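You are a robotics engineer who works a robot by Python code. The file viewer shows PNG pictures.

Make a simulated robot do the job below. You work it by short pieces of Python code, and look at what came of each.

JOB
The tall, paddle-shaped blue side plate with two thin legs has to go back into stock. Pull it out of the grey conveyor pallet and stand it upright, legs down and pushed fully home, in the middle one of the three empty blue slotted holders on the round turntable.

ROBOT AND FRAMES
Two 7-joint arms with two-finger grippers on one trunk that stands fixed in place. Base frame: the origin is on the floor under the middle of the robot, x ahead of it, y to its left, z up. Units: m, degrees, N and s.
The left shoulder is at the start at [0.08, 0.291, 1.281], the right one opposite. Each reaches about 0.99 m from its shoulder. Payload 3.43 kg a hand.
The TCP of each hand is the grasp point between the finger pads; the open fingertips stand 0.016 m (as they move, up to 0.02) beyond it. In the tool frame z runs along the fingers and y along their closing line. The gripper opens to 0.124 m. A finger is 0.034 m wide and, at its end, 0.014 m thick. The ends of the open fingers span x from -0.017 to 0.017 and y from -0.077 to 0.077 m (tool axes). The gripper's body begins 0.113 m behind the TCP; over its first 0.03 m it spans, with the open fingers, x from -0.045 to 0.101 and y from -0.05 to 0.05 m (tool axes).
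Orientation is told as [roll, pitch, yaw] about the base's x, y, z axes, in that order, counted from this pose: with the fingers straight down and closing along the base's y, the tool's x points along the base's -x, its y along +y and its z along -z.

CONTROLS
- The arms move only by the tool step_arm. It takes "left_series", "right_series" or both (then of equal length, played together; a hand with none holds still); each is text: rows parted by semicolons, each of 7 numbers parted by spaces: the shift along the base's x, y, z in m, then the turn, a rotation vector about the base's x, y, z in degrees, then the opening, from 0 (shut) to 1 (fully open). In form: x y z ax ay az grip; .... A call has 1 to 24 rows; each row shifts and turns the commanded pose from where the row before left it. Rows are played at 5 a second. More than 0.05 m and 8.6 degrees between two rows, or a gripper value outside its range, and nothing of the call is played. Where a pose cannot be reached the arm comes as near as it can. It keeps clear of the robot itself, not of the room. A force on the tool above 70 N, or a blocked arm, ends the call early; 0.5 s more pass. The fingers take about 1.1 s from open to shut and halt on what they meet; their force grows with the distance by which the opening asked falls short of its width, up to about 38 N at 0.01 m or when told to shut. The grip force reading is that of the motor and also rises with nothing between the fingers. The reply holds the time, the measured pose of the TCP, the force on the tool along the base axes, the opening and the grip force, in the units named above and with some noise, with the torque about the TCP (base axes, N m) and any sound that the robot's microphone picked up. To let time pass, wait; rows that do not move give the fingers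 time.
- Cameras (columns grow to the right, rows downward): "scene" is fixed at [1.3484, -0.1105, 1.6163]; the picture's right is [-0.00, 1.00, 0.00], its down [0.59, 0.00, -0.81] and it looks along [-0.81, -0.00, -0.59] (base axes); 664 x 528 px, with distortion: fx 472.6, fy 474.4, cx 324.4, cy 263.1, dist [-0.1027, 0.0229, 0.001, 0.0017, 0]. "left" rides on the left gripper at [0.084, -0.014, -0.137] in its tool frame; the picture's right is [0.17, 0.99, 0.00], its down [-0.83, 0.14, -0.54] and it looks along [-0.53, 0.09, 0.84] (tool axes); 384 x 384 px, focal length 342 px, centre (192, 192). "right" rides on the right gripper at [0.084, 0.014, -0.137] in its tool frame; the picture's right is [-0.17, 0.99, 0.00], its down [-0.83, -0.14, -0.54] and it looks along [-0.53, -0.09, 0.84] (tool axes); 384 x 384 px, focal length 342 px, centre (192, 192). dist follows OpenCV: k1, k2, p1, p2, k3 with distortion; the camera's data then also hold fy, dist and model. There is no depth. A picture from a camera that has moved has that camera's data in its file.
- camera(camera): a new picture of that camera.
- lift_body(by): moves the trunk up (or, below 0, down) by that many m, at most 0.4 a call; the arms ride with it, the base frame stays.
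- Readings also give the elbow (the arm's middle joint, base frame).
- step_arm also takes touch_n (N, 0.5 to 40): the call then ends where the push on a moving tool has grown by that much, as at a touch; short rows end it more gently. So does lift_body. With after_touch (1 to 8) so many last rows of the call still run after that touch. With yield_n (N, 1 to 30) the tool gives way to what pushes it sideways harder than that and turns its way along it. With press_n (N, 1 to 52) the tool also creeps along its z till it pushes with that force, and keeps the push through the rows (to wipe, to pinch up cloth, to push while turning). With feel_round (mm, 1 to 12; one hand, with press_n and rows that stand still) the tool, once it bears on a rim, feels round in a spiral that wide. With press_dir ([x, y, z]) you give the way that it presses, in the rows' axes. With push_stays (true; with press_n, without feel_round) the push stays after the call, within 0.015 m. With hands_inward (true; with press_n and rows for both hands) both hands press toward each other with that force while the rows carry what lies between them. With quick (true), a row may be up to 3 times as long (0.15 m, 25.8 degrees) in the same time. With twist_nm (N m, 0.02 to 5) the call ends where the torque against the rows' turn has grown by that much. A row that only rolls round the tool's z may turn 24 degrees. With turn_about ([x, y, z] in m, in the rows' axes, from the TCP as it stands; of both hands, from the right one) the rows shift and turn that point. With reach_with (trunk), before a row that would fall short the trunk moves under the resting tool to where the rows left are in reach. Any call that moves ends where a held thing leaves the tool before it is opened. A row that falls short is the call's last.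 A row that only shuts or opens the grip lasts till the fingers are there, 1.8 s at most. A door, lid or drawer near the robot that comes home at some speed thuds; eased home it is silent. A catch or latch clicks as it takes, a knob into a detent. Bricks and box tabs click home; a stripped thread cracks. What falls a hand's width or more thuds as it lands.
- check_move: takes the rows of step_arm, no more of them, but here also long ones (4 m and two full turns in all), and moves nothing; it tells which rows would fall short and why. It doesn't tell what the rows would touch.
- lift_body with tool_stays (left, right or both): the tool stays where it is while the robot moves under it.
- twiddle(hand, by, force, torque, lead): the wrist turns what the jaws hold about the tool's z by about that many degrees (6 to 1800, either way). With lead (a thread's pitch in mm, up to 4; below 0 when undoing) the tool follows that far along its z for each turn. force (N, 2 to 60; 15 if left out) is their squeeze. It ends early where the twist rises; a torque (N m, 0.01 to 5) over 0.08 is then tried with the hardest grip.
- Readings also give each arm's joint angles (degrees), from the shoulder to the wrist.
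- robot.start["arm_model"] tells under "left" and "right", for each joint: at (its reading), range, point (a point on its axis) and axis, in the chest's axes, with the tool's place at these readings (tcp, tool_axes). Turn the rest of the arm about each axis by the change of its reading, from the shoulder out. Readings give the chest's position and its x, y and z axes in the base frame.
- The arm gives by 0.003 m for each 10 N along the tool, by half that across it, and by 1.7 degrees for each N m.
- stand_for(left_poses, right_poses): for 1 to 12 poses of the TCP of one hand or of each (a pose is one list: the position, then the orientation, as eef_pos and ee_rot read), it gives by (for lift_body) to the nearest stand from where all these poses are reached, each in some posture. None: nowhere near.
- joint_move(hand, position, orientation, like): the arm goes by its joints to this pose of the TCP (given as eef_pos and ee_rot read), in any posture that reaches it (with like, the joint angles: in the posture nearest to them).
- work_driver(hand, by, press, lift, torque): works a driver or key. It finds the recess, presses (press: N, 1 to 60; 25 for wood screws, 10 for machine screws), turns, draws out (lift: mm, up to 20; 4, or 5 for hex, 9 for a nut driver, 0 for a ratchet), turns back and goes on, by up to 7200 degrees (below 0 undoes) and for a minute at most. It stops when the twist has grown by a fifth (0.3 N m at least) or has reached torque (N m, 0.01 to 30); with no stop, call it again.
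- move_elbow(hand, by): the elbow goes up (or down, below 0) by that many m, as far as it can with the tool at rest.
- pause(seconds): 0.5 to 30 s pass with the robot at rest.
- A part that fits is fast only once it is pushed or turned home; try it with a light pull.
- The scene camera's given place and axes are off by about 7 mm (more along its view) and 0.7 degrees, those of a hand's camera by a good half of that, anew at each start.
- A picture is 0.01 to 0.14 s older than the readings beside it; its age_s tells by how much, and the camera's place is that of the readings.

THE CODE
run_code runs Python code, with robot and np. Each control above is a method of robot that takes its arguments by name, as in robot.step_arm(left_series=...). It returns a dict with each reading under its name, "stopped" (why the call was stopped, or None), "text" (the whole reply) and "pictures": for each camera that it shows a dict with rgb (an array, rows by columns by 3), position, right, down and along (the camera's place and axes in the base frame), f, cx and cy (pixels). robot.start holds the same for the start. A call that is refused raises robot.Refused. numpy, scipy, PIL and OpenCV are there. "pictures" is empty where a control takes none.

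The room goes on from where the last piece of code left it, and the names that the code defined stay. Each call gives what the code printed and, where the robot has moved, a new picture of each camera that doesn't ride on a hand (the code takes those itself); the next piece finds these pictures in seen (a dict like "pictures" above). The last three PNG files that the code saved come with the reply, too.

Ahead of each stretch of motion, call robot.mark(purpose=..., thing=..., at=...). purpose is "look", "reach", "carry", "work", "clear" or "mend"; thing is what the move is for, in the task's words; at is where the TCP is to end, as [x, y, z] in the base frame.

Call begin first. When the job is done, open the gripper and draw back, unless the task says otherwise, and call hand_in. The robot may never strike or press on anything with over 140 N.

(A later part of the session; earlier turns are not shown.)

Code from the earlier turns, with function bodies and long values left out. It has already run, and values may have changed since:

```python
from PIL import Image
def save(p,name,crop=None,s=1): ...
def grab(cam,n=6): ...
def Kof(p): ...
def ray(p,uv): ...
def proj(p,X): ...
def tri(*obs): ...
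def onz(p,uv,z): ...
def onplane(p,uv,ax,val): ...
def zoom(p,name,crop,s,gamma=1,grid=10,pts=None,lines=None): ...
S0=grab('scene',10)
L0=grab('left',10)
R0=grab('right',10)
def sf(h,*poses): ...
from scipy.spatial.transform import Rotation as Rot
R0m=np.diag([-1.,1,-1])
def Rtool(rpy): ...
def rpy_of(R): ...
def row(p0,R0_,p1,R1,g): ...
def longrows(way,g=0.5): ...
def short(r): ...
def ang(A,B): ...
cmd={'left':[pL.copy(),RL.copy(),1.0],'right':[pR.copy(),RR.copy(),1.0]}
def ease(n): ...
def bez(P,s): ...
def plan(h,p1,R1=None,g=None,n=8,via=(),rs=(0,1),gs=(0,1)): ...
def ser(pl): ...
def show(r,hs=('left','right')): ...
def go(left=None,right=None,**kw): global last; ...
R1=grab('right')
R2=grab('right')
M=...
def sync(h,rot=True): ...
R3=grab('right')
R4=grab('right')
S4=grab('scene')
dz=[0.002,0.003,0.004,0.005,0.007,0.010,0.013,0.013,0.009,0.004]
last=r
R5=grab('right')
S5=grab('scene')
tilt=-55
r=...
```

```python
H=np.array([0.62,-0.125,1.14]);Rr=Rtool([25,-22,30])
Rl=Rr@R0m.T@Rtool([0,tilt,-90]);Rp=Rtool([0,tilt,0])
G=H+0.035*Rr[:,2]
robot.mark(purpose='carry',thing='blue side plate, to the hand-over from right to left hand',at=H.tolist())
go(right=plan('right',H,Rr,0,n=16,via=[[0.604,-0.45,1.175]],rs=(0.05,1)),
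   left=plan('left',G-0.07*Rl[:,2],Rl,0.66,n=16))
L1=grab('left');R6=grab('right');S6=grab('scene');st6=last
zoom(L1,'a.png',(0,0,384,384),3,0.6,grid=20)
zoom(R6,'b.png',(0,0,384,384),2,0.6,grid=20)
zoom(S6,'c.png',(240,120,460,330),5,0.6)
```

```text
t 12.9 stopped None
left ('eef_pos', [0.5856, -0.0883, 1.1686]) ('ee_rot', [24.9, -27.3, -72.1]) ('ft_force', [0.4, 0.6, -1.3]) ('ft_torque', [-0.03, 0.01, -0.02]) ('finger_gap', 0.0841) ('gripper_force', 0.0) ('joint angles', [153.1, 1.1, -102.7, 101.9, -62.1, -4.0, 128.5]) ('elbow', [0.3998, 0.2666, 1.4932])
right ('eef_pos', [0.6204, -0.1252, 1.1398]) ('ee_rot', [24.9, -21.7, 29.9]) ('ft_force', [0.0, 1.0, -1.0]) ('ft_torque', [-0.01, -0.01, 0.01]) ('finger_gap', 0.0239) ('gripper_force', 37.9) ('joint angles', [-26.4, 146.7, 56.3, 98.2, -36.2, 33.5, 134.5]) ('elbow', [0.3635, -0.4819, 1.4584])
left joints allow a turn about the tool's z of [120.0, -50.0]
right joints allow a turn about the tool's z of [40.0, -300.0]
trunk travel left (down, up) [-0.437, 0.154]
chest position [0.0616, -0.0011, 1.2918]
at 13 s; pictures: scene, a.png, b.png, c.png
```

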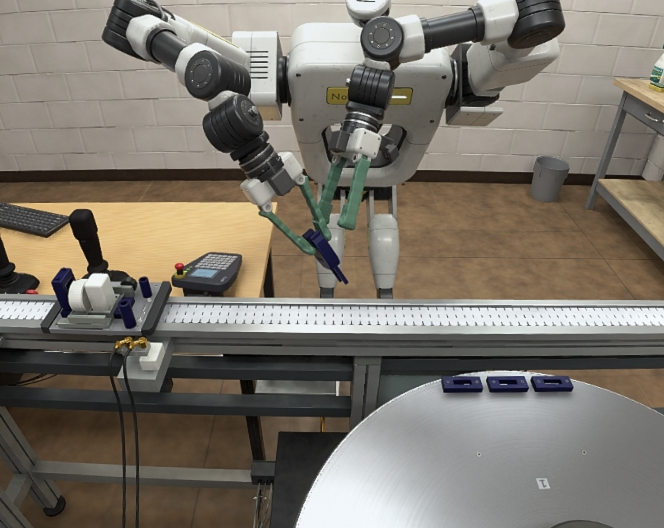

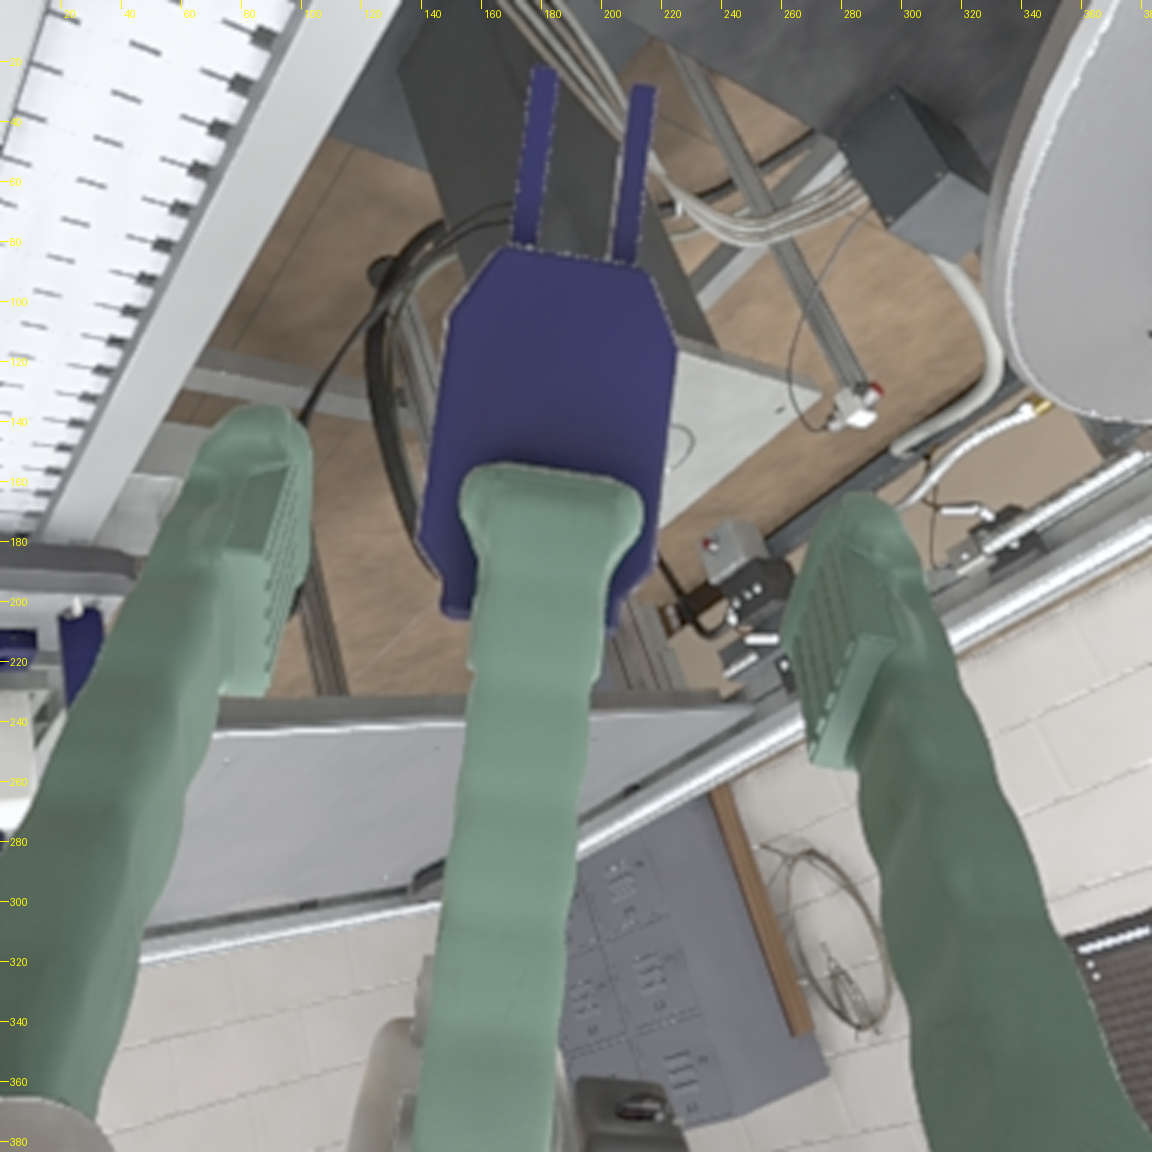

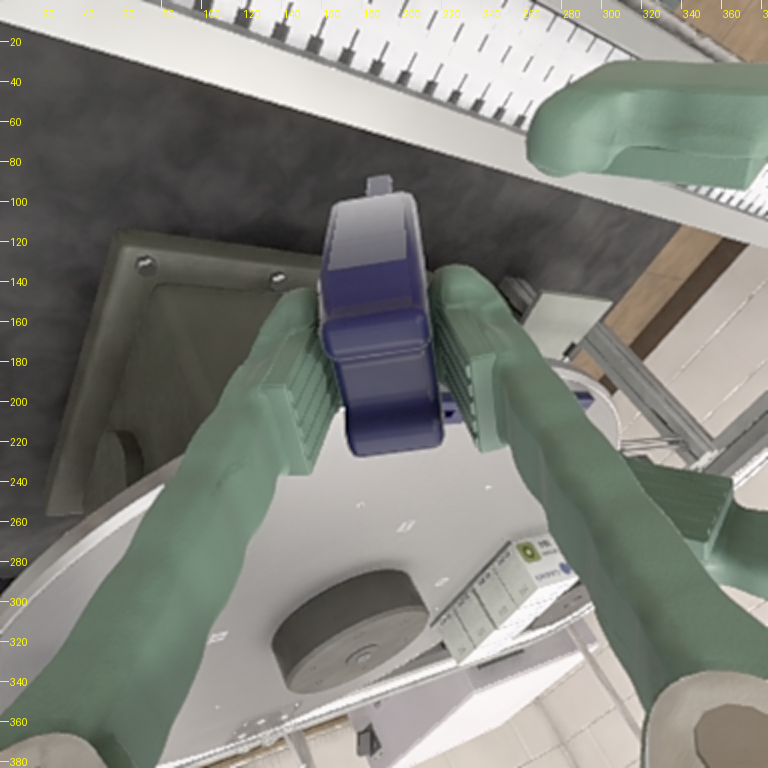

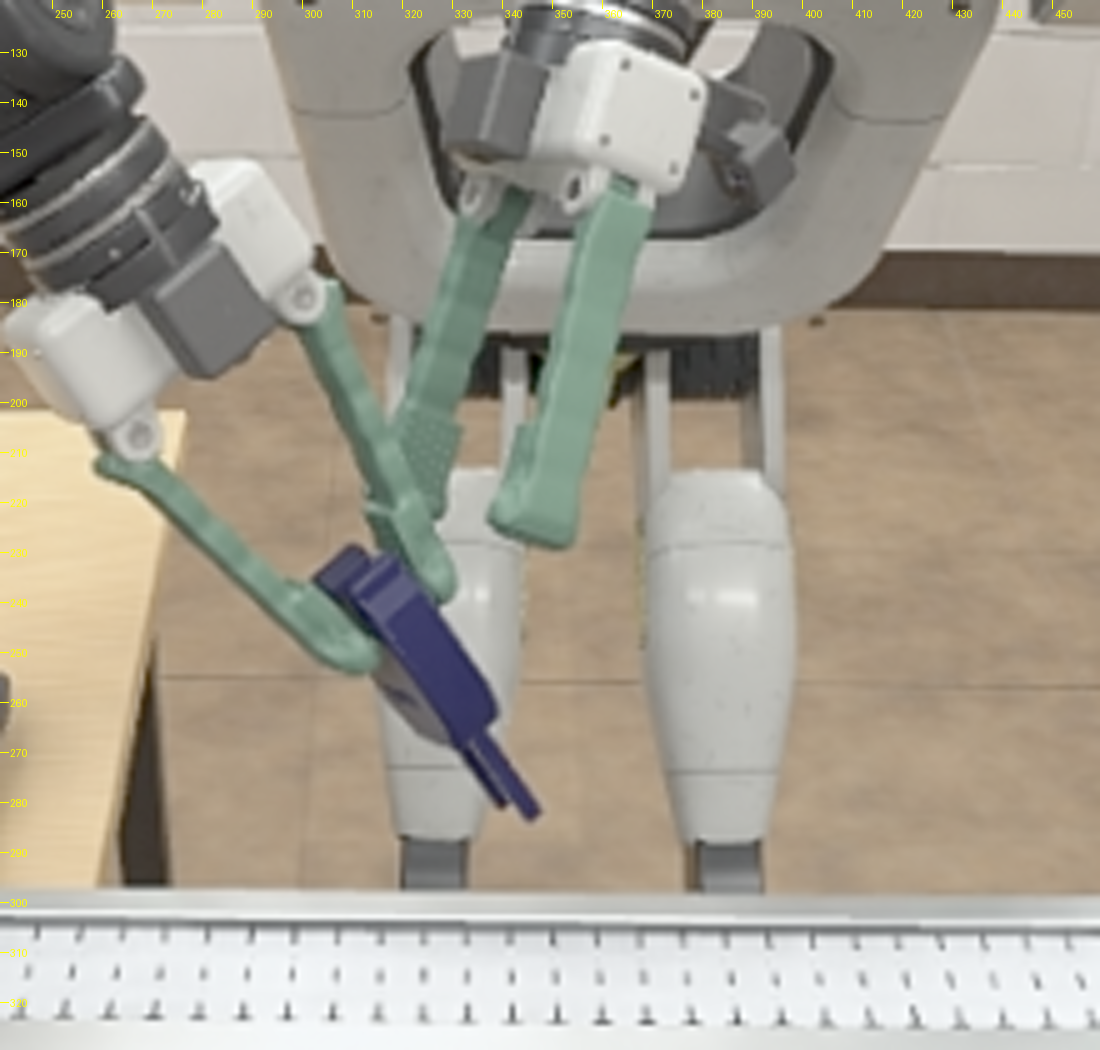

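```python
pr=np.array(st6['right_eef_pos']);Rr6=Rtool(st6['right_ee_rot'])
def intool(p,uv,P,Rt,ax,val):
    o,v=ray(p,uv);o=Rt.T@(o-P);v=Rt.T@v
    return o+v*(val-o[ax])/v[ax]
for k,uv,n in [('legA tip L',(176.5,21.5),.003),('legA tip R',(185,22.5),.003),('legB tip L',(209.5,27.5),.003),('legB tip R',(218,28.5),.003),('legA root L',(170,80),.003),('legB root R',(211.5,86),.003),
  ('bot L',(167,81),.011),('bot R',(214,88),.011),('lowsh L',(148.5,105),.010),('lowsh R',(225.5,116),.010),('sh L',(138.5,179),.010),('sh R',(218,188),.010),('ear L',(147,205),.011),('fing L',(153,166),.018),('fing R',(213.5,171),.018)]:
    print(k,intool(L1,uv,pr,Rr6,1,n))
zoom(L1,'a.png',(125,10,245,130),9,0.6)
```

```text
legA tip L [0.0196 0.003  0.1022]
legA tip R [0.0141 0.003  0.1026]
legB tip L [-0.002   0.003   0.1022]
legB tip R [-0.0076  0.003   0.1026]
legA root L [0.0187 0.003  0.0636]
legB root R [-0.0083  0.003   0.0642]
bot L [0.0203 0.011  0.0596]
bot R [-0.0091  0.011   0.0601]
lowsh L [0.0295 0.01   0.0433]
lowsh R [-0.0187  0.01    0.0441]
sh L [ 0.0293  0.01   -0.0025]
sh R [-0.0197  0.01   -0.0013]
ear L [ 0.022   0.011  -0.0174]
fing L [0.0215 0.018  0.0056]
fing R [-0.0143  0.018   0.0078]
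at 13 s; pictures: a.png
```

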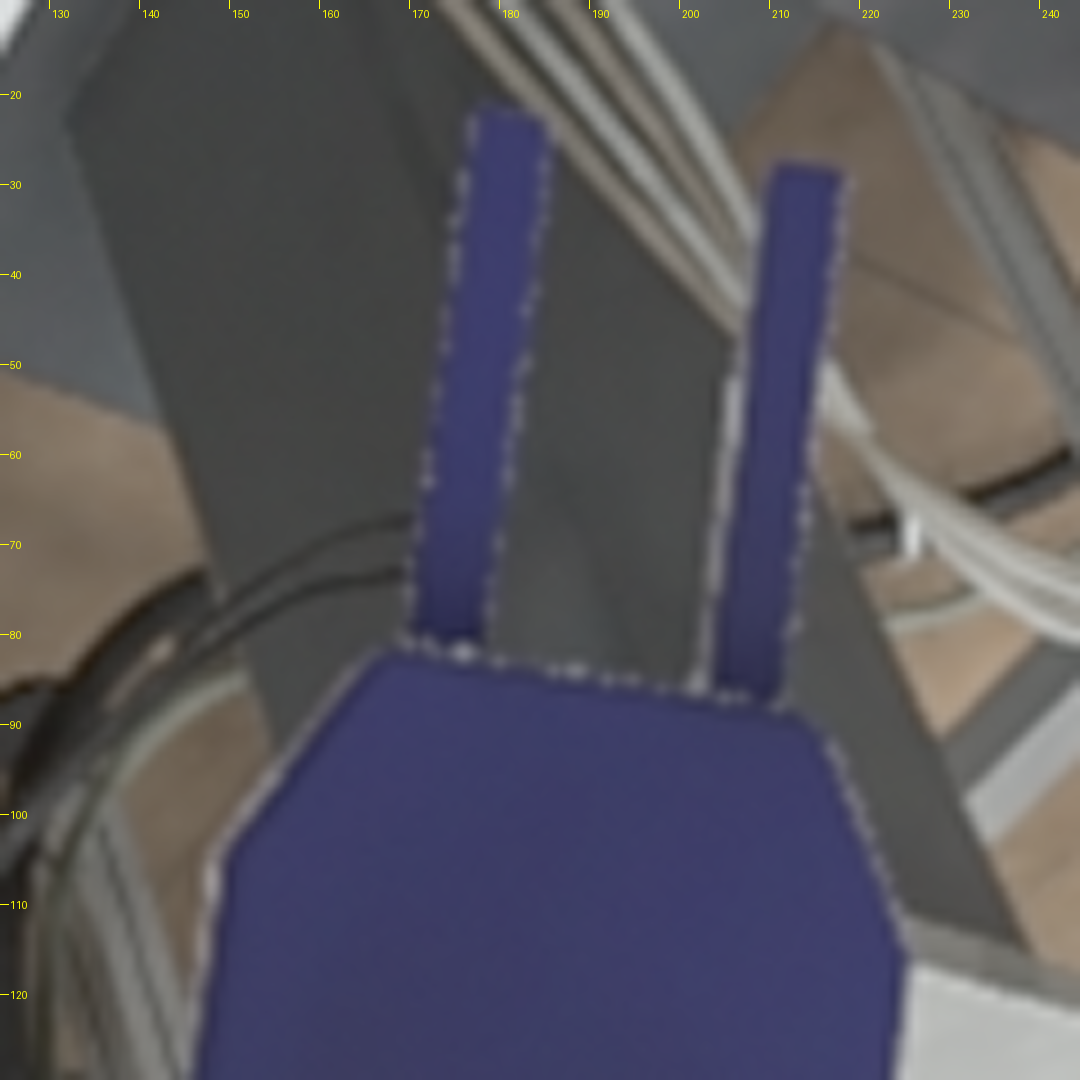

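```python
pl_=np.array(st6['left_eef_pos']);Rl6=Rtool(st6['left_ee_rot']);g=st6['left_finger_gap']/2
lines=[proj(L1,[pl_+Rl6@np.array([x,s*g,z]) for x,z in ((.012,-.02),(-.012,-.02),(-.017,.018),(.017,.018),(.012,-.02))]) for s in (-1,1)]
zoom(L1,'a.png',(50,120,320,270),5,0.8,lines=lines)
for uv in ((87.5,231),(269.5,254),(88.5,185),(283,211)):
    print(intool(L1,uv,pl_,Rl6,2,-0.02))
print(Rl6.T@(L1['position']-pl_), Rl6.T@L1['along'])
```

```text
[-0.0162 -0.044  -0.02  ]
[-0.0162  0.0383 -0.02  ]
[ 0.0078 -0.0437 -0.02  ]
[ 0.0082  0.037  -0.02  ]
[ 0.0849 -0.015  -0.1365] [-0.5316  0.0915  0.842 ]
at 13 s; pictures: a.png
```

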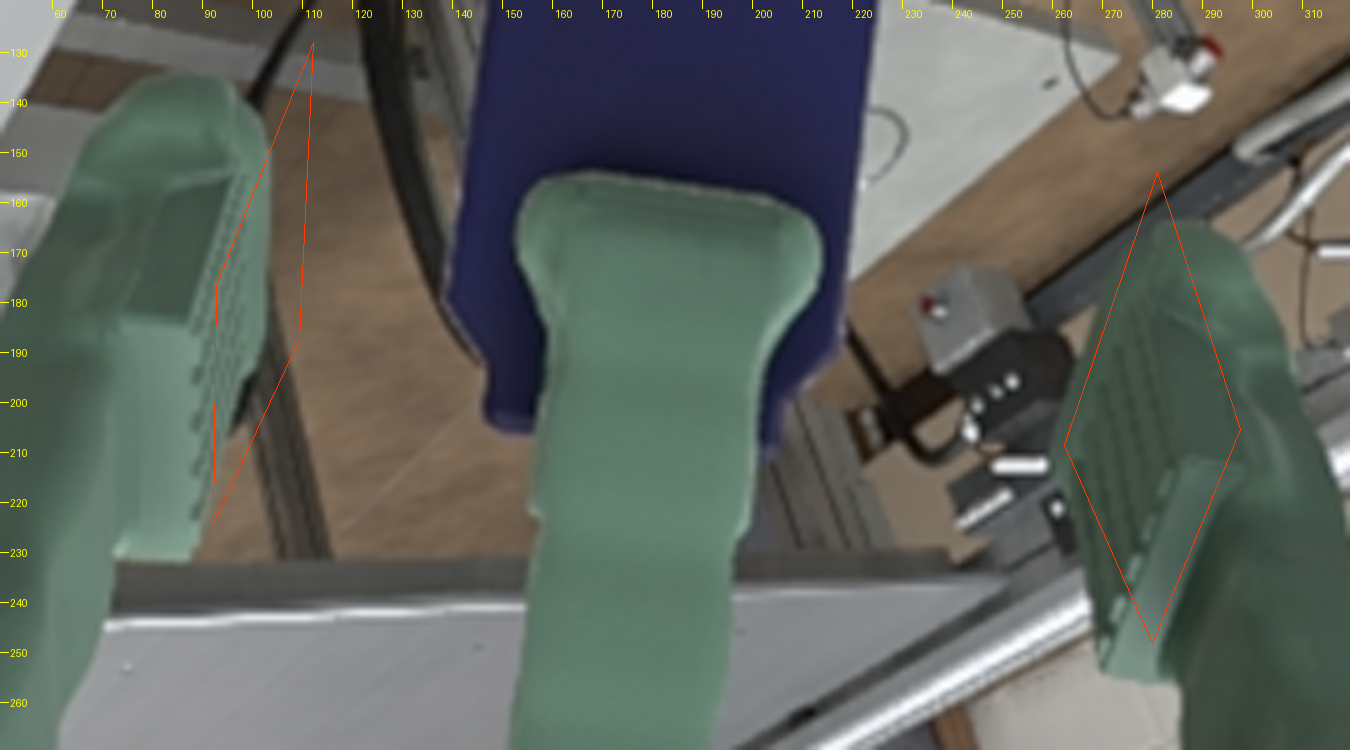

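```python
sync('left')
G=pr+Rr6@np.array([0.0015,0.0005,0.030]);Rl=Rr6@R0m.T@Rtool([0,tilt,-90])
robot.mark(purpose='reach',thing='blue side plate, by its edges (hand-over)',at=G.tolist())
go(left=plan('left',G,Rl,0.56,n=6));show(last,['right'])
L2=grab('left');R7=grab('right');S7=grab('scene');st7=last
print(Rtool(last['right_ee_rot']).T@(np.array(last['left_eef_pos'])-last['right_eef_pos']))
zoom(L2,'a.png',(0,0,384,384),2,0.6,grid=20)
zoom(R7,'b.png',(0,0,384,384),2,0.6,grid=20)
zoom(S7,'c.png',(240,120,460,330),5,0.6)
```

```text
t 14.4 stopped None
left ('eef_pos', [0.6206, -0.11, 1.1122]) ('ee_rot', [24.8, -27.7, -72.3]) ('ft_force', [0.5, 0.4, -0.4]) ('ft_torque', [0.01, 0.0, -0.01]) ('finger_gap', 0.0699) ('gripper_force', 0.1) ('joint angles', [146.9, -2.6, -107.6, 94.6, -57.1, -7.9, 123.7]) ('elbow', [0.4192, 0.2404, 1.4551])
left joints allow a turn about the tool's z of [40.0, -60.0]
trunk travel left (down, up) [-0.437, 0.154]
chest position [0.0618, -0.0012, 1.2917]
t 14.4 stopped None
right ('eef_pos', [0.6204, -0.125, 1.1397]) ('ee_rot', [24.9, -21.7, 29.9]) ('ft_force', [-0.9, -0.4, -0.6]) ('ft_torque', [-0.01, 0.0, 0.0]) ('finger_gap', 0.0239) ('gripper_force', 38.2) ('joint angles', [-26.4, 146.7, 56.3, 98.2, -36.2, 33.5, 134.6]) ('elbow', [0.3635, -0.4819, 1.4584])
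left joints allow a turn about the tool's z of [40.0, -60.0]
trunk travel left (down, up) [-0.437, 0.154]
chest position [0.0618, -0.0012, 1.2917]
[ 0.0031 -0.0002  0.0312]
at 14 s; pictures: scene, a.png, b.png, c.png
```

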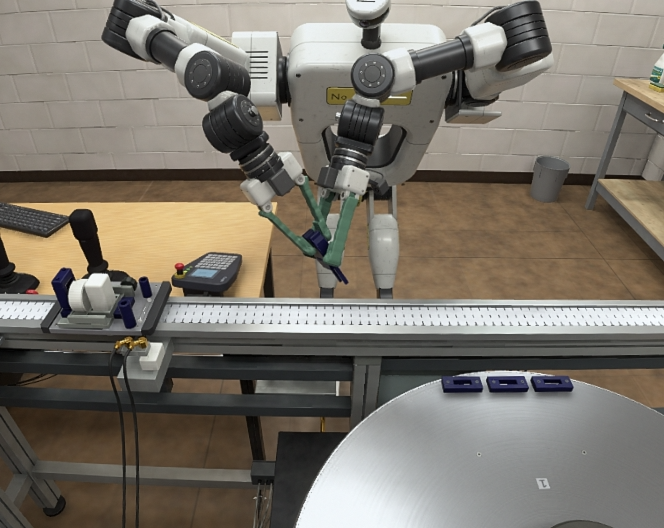

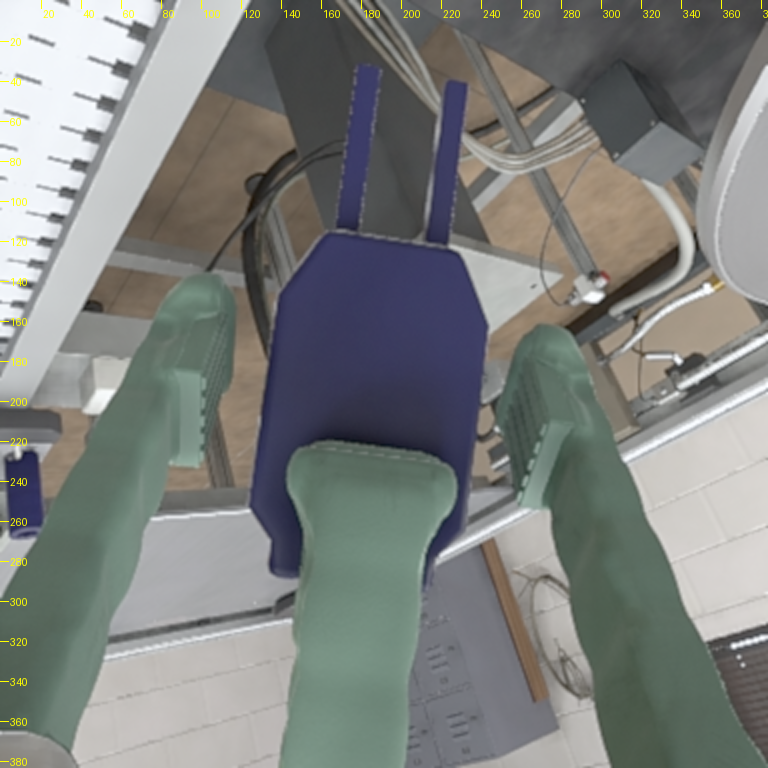

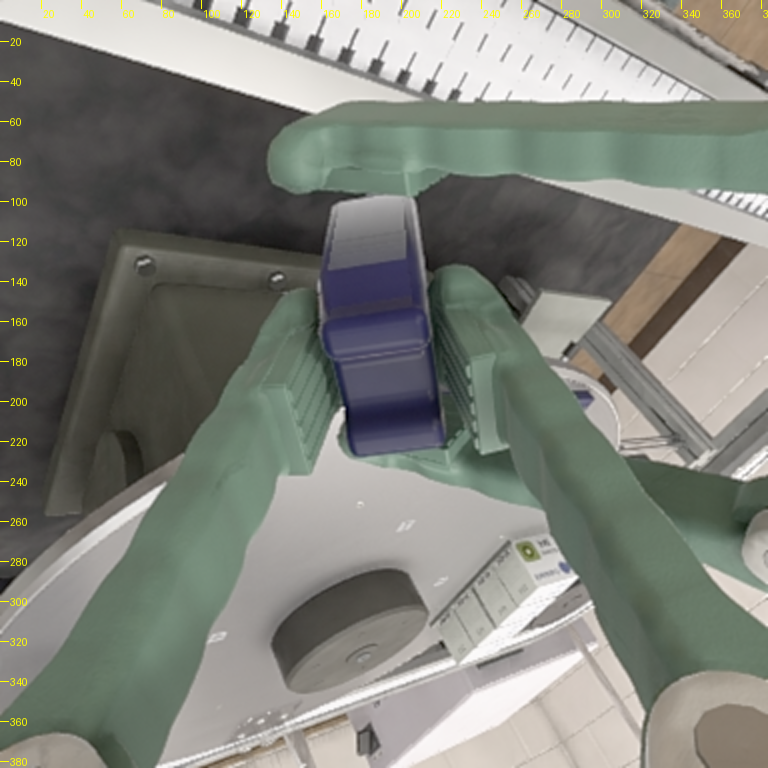

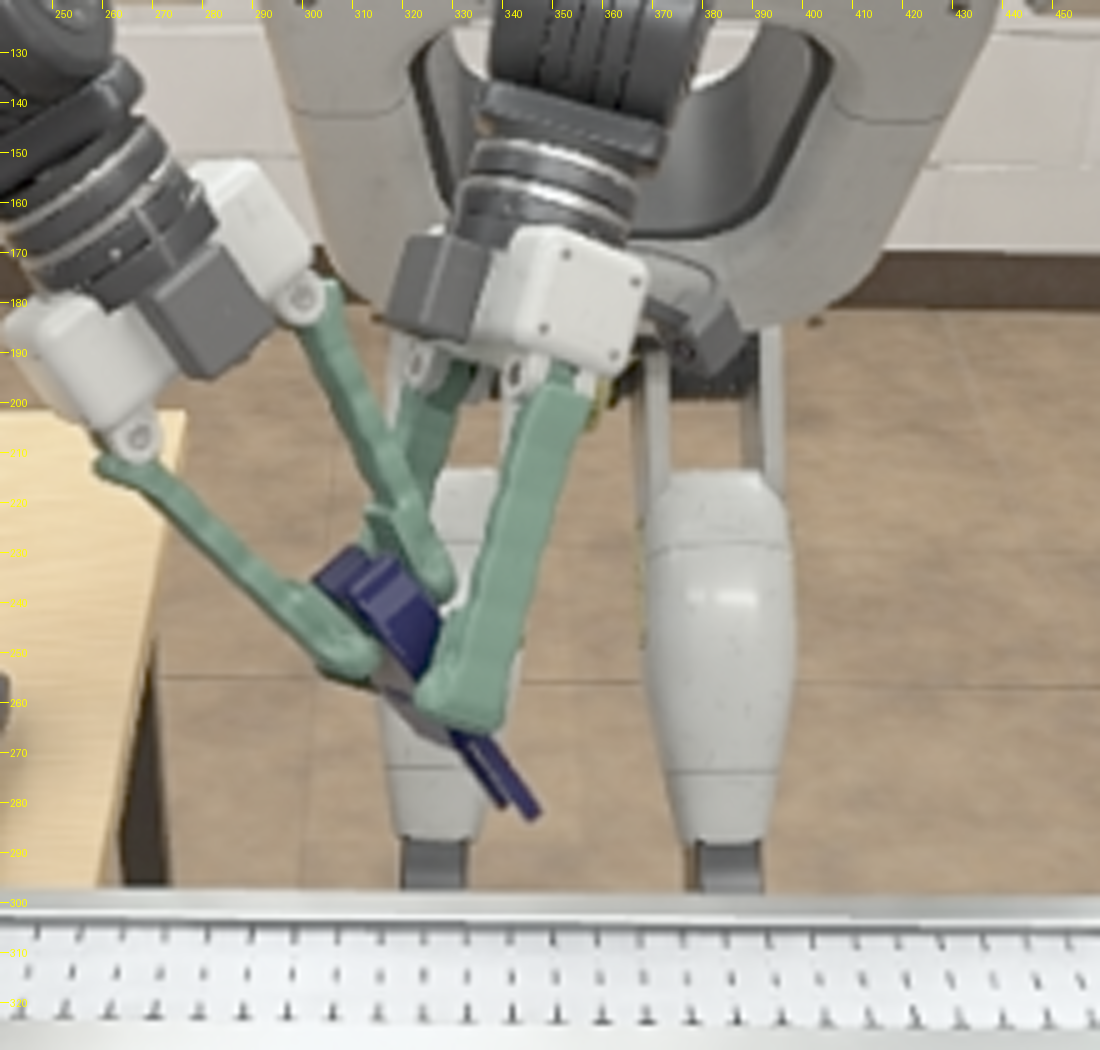

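```python
d=-0.0015*Rr6[:,0]
r=robot.step_arm(left_series='%f %f %f 0 0 0 0.45; 0 0 0 0 0 0 0; 0 0 0 0 0 0 0'%tuple(d));last=r;show(r)
cmd['left'][2]=0
L3=grab('left');R8=grab('right');S8=grab('scene');st8=last
print(Rtool(last['right_ee_rot']).T@(np.array(last['left_eef_pos'])-last['right_eef_pos']))
zoom(L3,'a.png',(0,0,384,384),2,0.6,grid=20)
```

```text
t 15.5 stopped None
left ('eef_pos', [0.6227, -0.1082, 1.1148]) ('ee_rot', [24.9, -28.2, -72.5]) ('ft_force', [-3.3, -1.5, 0.4]) ('ft_torque', [0.05, 0.1, 0.03]) ('finger_gap', 0.0502) ('gripper_force', 37.2) ('joint angles', [146.6, -2.0, -107.5, 95.1, -56.7, -8.4, 123.5]) ('elbow', [0.4216, 0.2474, 1.4516])
right ('eef_pos', [0.6218, -0.1254, 1.1402]) ('ee_rot', [24.8, -22.0, 29.8]) ('ft_force', [2.5, 1.8, 0.2]) ('ft_torque', [0.0, -0.14, -0.1]) ('finger_gap', 0.0239) ('gripper_force', 37.9) ('joint angles', [-26.4, 146.6, 56.3, 98.4, -36.1, 33.0, 134.7]) ('elbow', [0.3635, -0.4819, 1.4584])
left joints allow a turn about the tool's z of [40.0, -60.0]
trunk travel left (down, up) [-0.437, 0.154]
chest position [0.0617, -0.0008, 1.2917]
[0.0009 0.0018 0.0306]
at 16 s; pictures: scene, a.png
```

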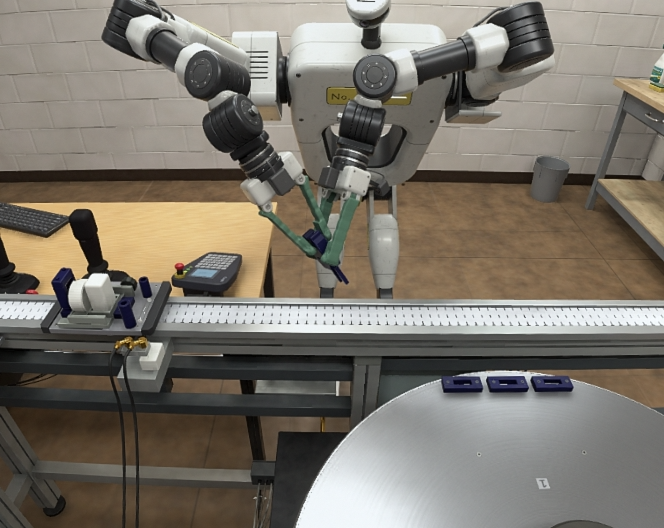

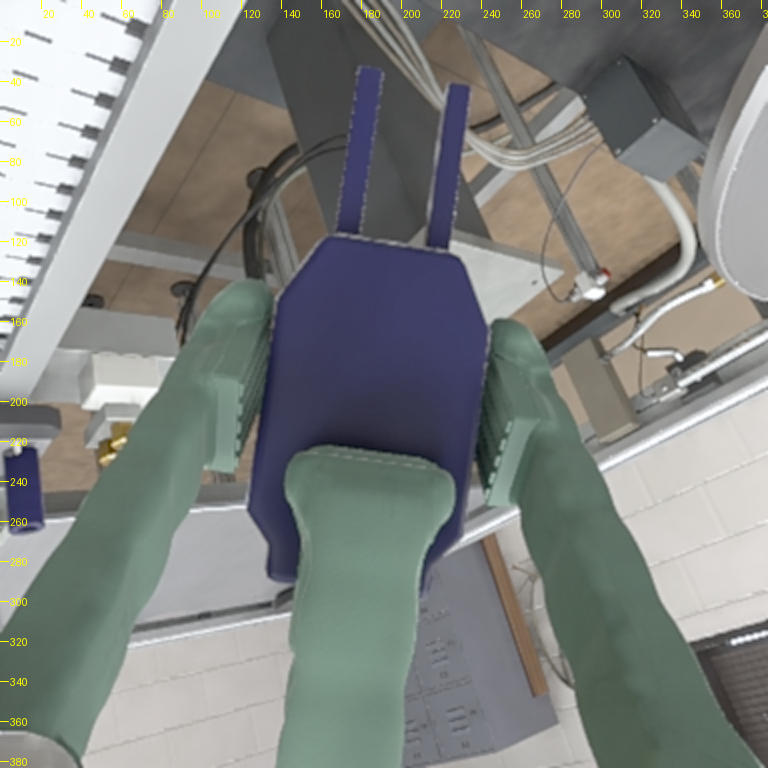

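```python
def tile(items,name,s):
    ims=[]
    for p,c in items:
        zoom(p,'t.jpg',c,s,0.8,grid=10);ims.append(Image.open('t.jpg').copy())
    W=max(i.width for i in ims);Hh=sum(i.height for i in ims)
    im=Image.new('RGB',(W,Hh));y=0
    for i in ims: im.paste(i,(0,y));y+=i.height
    im.save(name)
tile([(S0,(175,120,255,150)),(S0,(435,125,515,155))],'a.png',12)
tile([(S8,(315,255,365,295))],'b.png',18)
zoom(L3,'c.png',(150,20,250,135),9,0.6)
```

```text
at 16 s; pictures: a.png, b.png, c.png
```

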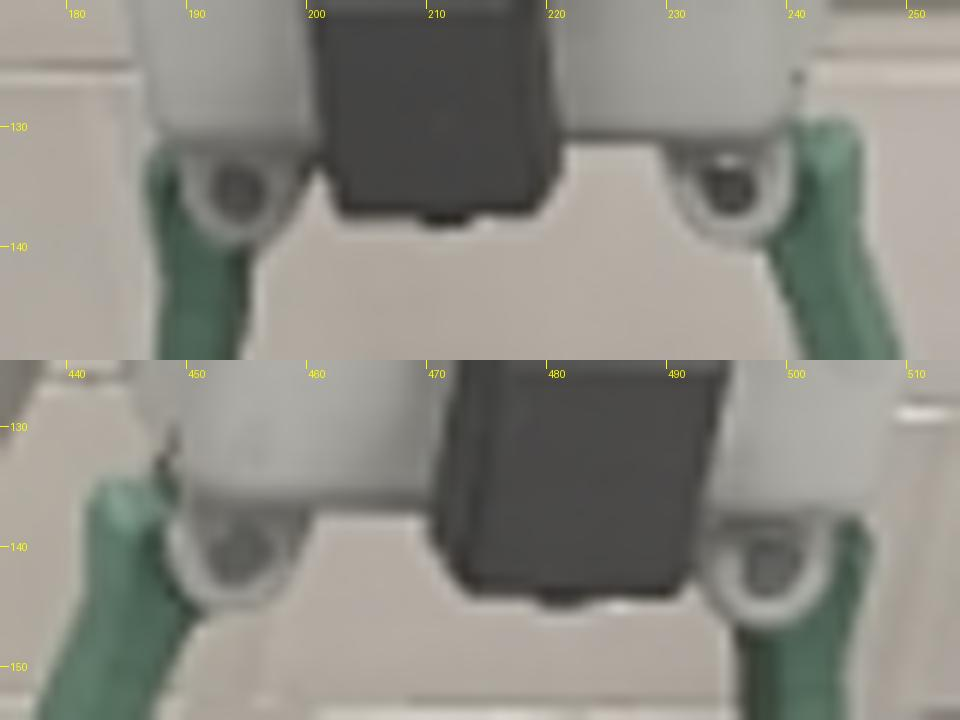

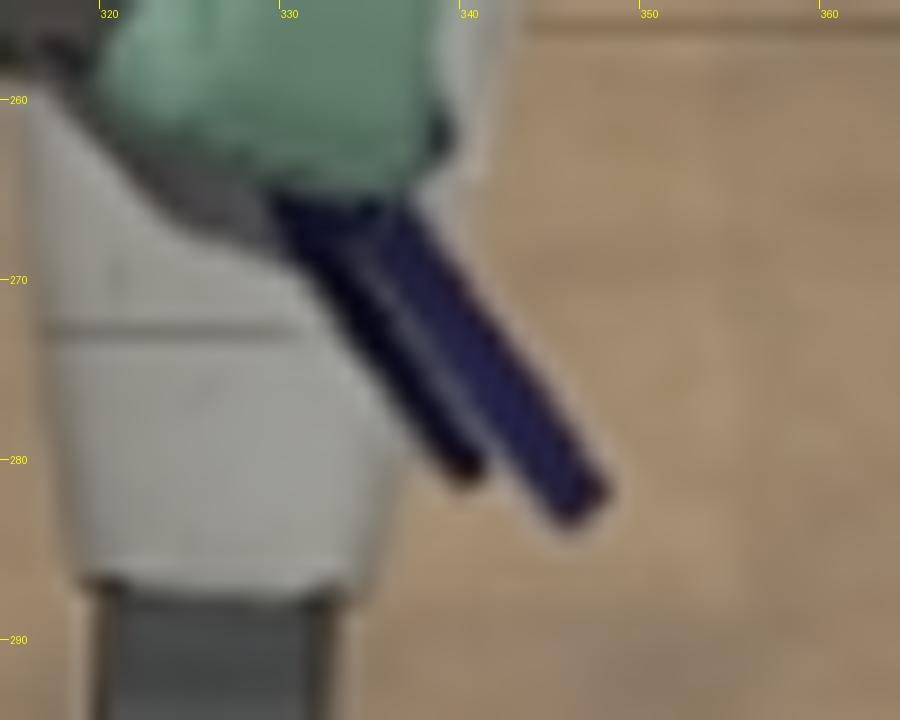

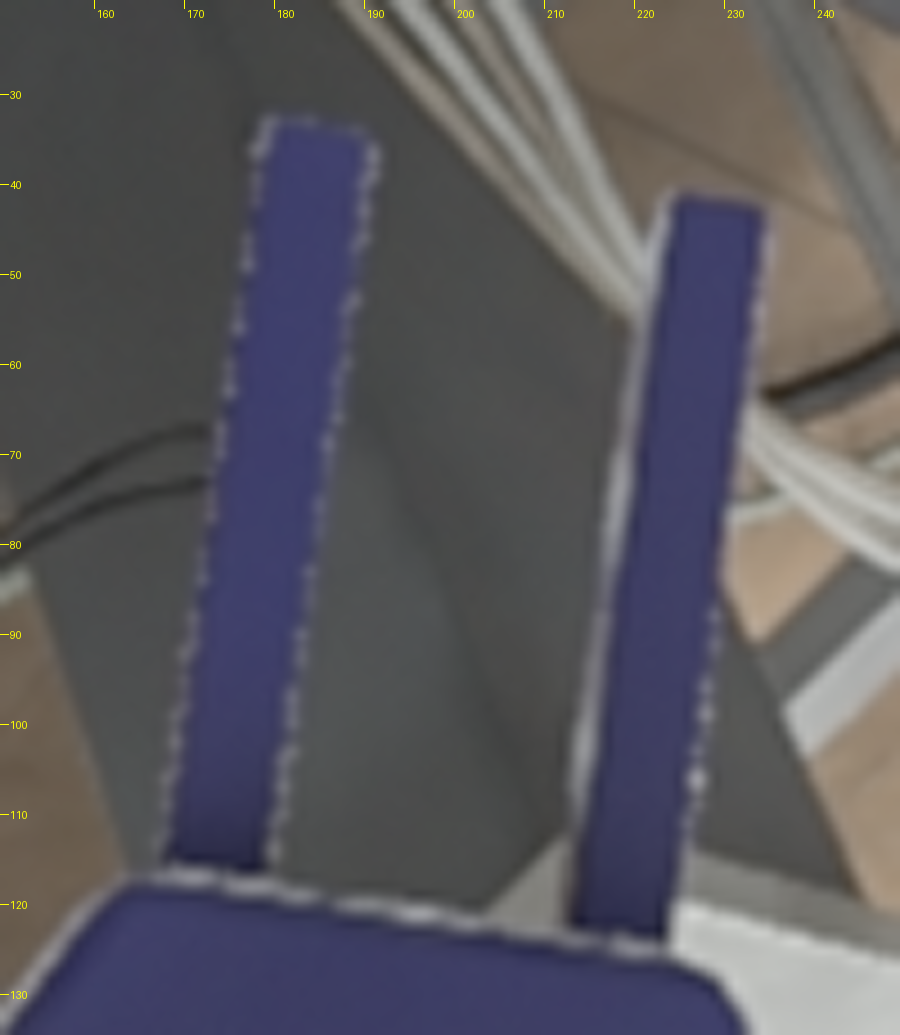

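```python
from scipy.optimize import least_squares
def orth(A):
    u,_,v=np.linalg.svd(A);return u@v
MN={'left':(np.array([0.084,-0.014,-0.137]),orth(np.array([[0.166,0.9862,0],[-0.8303,0.1397,-0.5396],[-0.5322,0.0896,0.8419]]).T)),
    'right':(np.array([0.084,0.014,-0.137]),orth(np.array([[-0.166,0.9862,0],[-0.8303,-0.1397,-0.5396],[-0.5322,-0.0896,0.8419]]).T))}
def Rc(p): return orth(np.array([p['right'],p['down'],p['along']]).T)
def toolpose(p,h):
    R=Rc(p)@MN[h][1].T;return p['position']-R@MN[h][0],R
FR={'R0':(R0,'right'),'R1':(R1,'right'),'R2':(R2,'right'),'R3':(R3,'right'),'R5':(R5,'right'),'R6':(R6,'right'),'R8':(R8,'right'),'L0':(L0,'left'),'L1':(L1,'left'),'L2':(L2,'left'),'L3':(L3,'left')}
PAR={}
def par(n,v,s): PAR[n]=(np.array(v,float),np.array(s,float)*np.ones(len(v)))
dg=np.pi/180
par('S',[0]*6,[.006,.006,.01,.6*dg,.6*dg,.6*dg]);par('left',[0]*6,[.003]*3+[.35*dg]*3);par('right',[0]*6,[.003]*3+[.35*dg]*3)
def addframe(f,p=None,h=None):
    if p is not None: FR[f]=(p,h)
    par(f,[0]*6,[.0007]*3+[.1*dg]*3)
for f in list(FR): addframe(f)
par('piv',[-0.015,0.037,-0.105],.02);par('pad',[0.012,0,-0.02],[.003,.001,.004])
par('leg',[0.001,0,0.107,0.011,0.003],[.003,.001,.01,.002,.0003])
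OBS=[]  # (camera frame, point function, uv, sigma)
def world(n,m,init=None):
    if init is None: init=tri(*[((S0 if c=='S' else FR[c][0]),uv) for c,uv in m.items()])[0]
    par(n,init,1)
    for c,uv in m.items(): OBS.append((c,(lambda P,T,n=n:P[n]),uv,0.6))
for k in ('tube1','tube2','screw1'): world(k,M[k])
world('screw2',{k:v for k,v in M['screw2'].items() if k!='S'})
for i,(a,b) in enumerate([((447.6,381.2),(130,247)),((476.6,381.1),(165.4,251.5)),((493.2,381.1),(185.6,253.9)),((522,381),(220,258)),((538.3,380.9),(239.7,260.6)),((566.4,380.4),(273,264.7))]):
    world('h%d'%i,{'S':a,'L0':b})
def ontool(f,fn): return lambda P,T: T[f][0]+T[f][1]@np.array(fn(P))
for f,a,b in [('R0',(194.3,135.6),(235.3,135.5)),('L0',(454.2,140.5),(498.4,141.6)),('R1',(111.8,176.7),(153,176)),('R3',None,(114.2,227.7)),('R6',(267.6,207),(300,179.2)),('L1',(333.5,158),(354.3,157.2)),('L2',(323.5,192.5),(342.7,194))]:
    for s,uv in ((-1,a),(1,b)):
        if uv: OBS.append(('S',ontool(f,lambda P,s=s:P['piv']*[1,s,1]),uv,0.6))
for f,g,c in [('L1',0.0825,[(-1,-1,(87.5,231)),(-1,1,(269.5,254)),(1,-1,(88.5,185)),(1,1,(283,211))]),('R2',0.0493,[(-1,-1,(136,237)),(-1,1,(259,221.5)),(1,-1,(124,194)),(1,1,(256,173))])]:
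    for sx,sy,uv in c: OBS.append((f,ontool(f,lambda P,sx=sx,sy=sy,g=g:[sx*P['pad'][0],sy*(g/2+P['pad'][1]),P['pad'][2]]),uv,1.5))
def legp(s,n): return lambda P:[P['leg'][0]+s*P['leg'][3],P['leg'][1]+n*P['leg'][4],P['leg'][2]]
OBS+=[('L1',ontool('R6',legp(1,1)),(181.4,21.4),.6),('L1',ontool('R6',legp(-1,1)),(214.4,27.6),.6),
      ('L3',ontool('R8',legp(1,1)),(185,33),.6),('L3',ontool('R8',legp(-1,1)),(229.4,41.3),.6),
      ('S',ontool('R8',legp(1,0)),(340.5,280.8),.7),('S',ontool('R8',legp(-1,0)),(347,282.8),.6),
      ('S',ontool('R5',legp(1,0)),(118.3,280.6),.8),('S',ontool('R5',legp(-1,0)),(114.8,288),.8)]
def unpack(x):
    P={};i=0
    for n,(v,s) in PAR.items(): P[n]=v+x[i:i+len(v)]*np.minimum(s,0.01);i+=len(v)
    return P
def mkcam(p,pos,R):
    q=dict(p);q['position']=pos;q['right'],q['down'],q['along']=R.T;return q
def handcam(p,h,P,T=None):
    t,R=T if T is not None else toolpose(p,h)
    return mkcam(p,t+R@(MN[h][0]+MN[h][1]@P[h][:3]),R@MN[h][1]@Rot.from_rotvec(P[h][3:]).as_matrix())
def scenecam(p,P): return mkcam(p,S0['position']+Rc(S0)@P['S'][:3],Rc(S0)@Rot.from_rotvec(P['S'][3:]).as_matrix())
def build(P):
    T={};C={'S':scenecam(S0,P)}
    for f,(p,h) in FR.items():
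        t,R=toolpose(p,h);T[f]=(t+P[f][:3],Rot.from_rotvec(P[f][3:]).as_matrix()@R);C[f]=handcam(p,h,P,T[f])
    return T,C
def resid(x):
    P=unpack(x);T,C=build(P)
    r=[(proj(C[c],fn(P,T))[0]-uv)/s for c,fn,uv,s in OBS]
    r+=[(P[n]-v)/s for n,(v,s) in PAR.items()]
    return np.concatenate(r)
def solve():
    global P,T,C,sol
    sol=least_squares(resid,np.zeros(sum(len(v) for v,s in PAR.values())),loss='soft_l1',f_scale=2,max_nfev=30)
    P=unpack(sol.x);T,C=build(P)
    print('rms',np.sqrt(np.mean(sol.fun[:2*len(OBS)]**2)),'max',np.abs(sol.fun).max())
solve()
for n in PAR:
    if n in ('S','left','right'): print(n,P[n][:3],P[n][3:]/dg)
    elif n not in FR: print(n,P[n])
print('rel',T['R8'][1].T@(T['L3'][0]-T['R8'][0]), rpy_of(R0m@T['R8'][1].T@T['L3'][1]))
```

```text
rms 0.5081619229306151 max 2.5543022738622123
S [ 0.0051 -0.0027  0.01  ] [-0.2879  0.1066 -0.519 ]
left [ 0.0028 -0.0036 -0.0077] [0.2389 0.1516 0.0212]
right [-0.0001  0.0021  0.0016] [-0.0272 -0.0675  0.0476]
piv [-0.0124  0.0379 -0.1027]
pad [ 0.012   0.0016 -0.0203]
leg [ 0.0036 -0.0003  0.1125  0.0114  0.003 ]
tube1 [ 0.5555 -0.4971  0.986 ]
tube2 [ 0.6494 -0.5036  1.0006]
screw1 [ 0.5221 -0.4881  0.9421]
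screw2 [ 0.6523 -0.4885  0.9441]
h0 [0.818  0.1055 0.9813]
h1 [0.8181 0.1562 0.9813]
h2 [0.818  0.1855 0.981 ]
h3 [0.818  0.2365 0.9807]
h4 [0.8181 0.2659 0.9808]
h5 [0.8178 0.3167 0.981 ]
rel [0.0033 0.0022 0.0316] [ -0.3533 -55.375  -89.8222]
at 16 s; pictures: none, as the robot has not moved
```

```python
sync('left');sync('right')
restR=np.array([0.59,-0.225,1.215])
cmd['right'][2]=0.36
plr=plan('right',restR,None,0.5,n=7,via=[cmd['right'][0]-0.06*Rr6[:,2],cmd['right'][0]-0.09*Rr6[:,2]],gs=(0.5,1))
print([np.round(Rr6.T@(p[0]-plr[0][0]),4).tolist() for p in plr])
Rp=Rtool([0,-55.3,0])
pll=plan('left',[0.787,0.211,1.08],Rp,0,n=16,via=[[0.72,0.20,1.125]])
A=[pll[0]]*3+pll;B=plr+[plr[-1]]*(len(A)-len(plr))
c=robot.check_move(left_series=ser(A),right_series=ser(B));print(c['text'])
if 'every row' in c['text']:
    robot.mark(purpose='clear',thing='blue side plate (right hand lets go)',at=restR.tolist())
    r=robot.step_arm(right_series='0 0 0 0 0 0 0.36');last=r;show(r)
    if r['left_gripper_force']>30 and r['left_finger_gap']>0.045 and r['right_finger_gap']>0.04:
        robot.mark(purpose='carry',thing='blue side plate, to the middle holder on the turntable',at=[0.816,0.211,1.066])
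        go(left=A,right=B)
L4=grab('left',10);S9=grab('scene',10);st9=last
zoom(L4,'a.png',(0,0,384,384),2,0.6,grid=20)
zoom(L4,'b.png',(120,0,290,135),7,0.6)
zoom(S9,'c.png',(455,270,575,400),8,0.6)
```

```text
[[0.0, 0.0, 0.0], [0.0, -0.0, -0.0097], [0.0003, -0.0002, -0.0324], [0.0027, -0.0014, -0.0586], [0.0098, -0.0051, -0.0824], [0.0227, -0.0117, -0.1012], [0.0372, -0.0191, -0.1138], [0.0441, -0.0227, -0.1186]]
every row is in reach
t 16.4 stopped None
left ('eef_pos', [0.623, -0.1087, 1.1153]) ('ee_rot', [25.1, -28.1, -72.5]) ('ft_force', [-0.5, -0.2, -0.8]) ('ft_torque', [0.0, -0.01, 0.01]) ('finger_gap', 0.0502) ('gripper_force', 37.5) ('joint angles', [146.7, -2.1, -107.5, 95.1, -56.9, -8.6, 123.6]) ('elbow', [0.4226, 0.245, 1.4544])
right ('eef_pos', [0.6207, -0.1252, 1.139]) ('ee_rot', [24.7, -22.0, 30.4]) ('ft_force', [-0.4, 0.1, -0.6]) ('ft_torque', [-0.03, 0.04, 0.03]) ('finger_gap', 0.0443) ('gripper_force', 0.1) ('joint angles', [-26.4, 146.6, 56.3, 98.4, -36.1, 33.3, 134.2]) ('elbow', [0.3661, -0.4826, 1.4598])
right joints allow a turn about the tool's z of [40.0, -300.0]
trunk travel left (down, up) [-0.437, 0.154]
chest position [0.0617, -0.001, 1.2917]
t 20.6 stopped None
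left ('eef_pos', [0.7852, 0.2117, 1.0778]) ('ee_rot', [0.0, -55.3, 0.2]) ('ft_force', [0.4, -0.4, -1.1]) ('ft_torque', [-0.02, 0.02, -0.01]) ('finger_gap', 0.0502) ('gripper_force', 37.9) ('joint angles', [135.0, 30.1, -114.5, 99.3, -48.7, -39.4, 151.9]) ('elbow', [0.4164, 0.4569, 1.3701])
right ('eef_pos', [0.5887, -0.2247, 1.2149]) ('ee_rot', [24.8, -21.8, 29.9]) ('ft_force', [-0.8, -0.9, -0.4]) ('ft_torque', [0.03, -0.01, -0.01]) ('finger_gap', 0.0626) ('gripper_force', 0.0) ('joint angles', [-13.4, 136.2, 51.3, 100.6, -43.8, 44.4, 127.0]) ('elbow', [0.2929, -0.5389, 1.4879])
left joints allow a turn about the tool's z of [340.0, -240.0]
right joints allow a turn about the tool's z of [50.0, -310.0]
trunk travel left (down, up) [-0.437, 0.154]
chest position [0.0618, -0.0003, 1.2901]
at 21 s; pictures: scene, a.png, b.png, c.png
```

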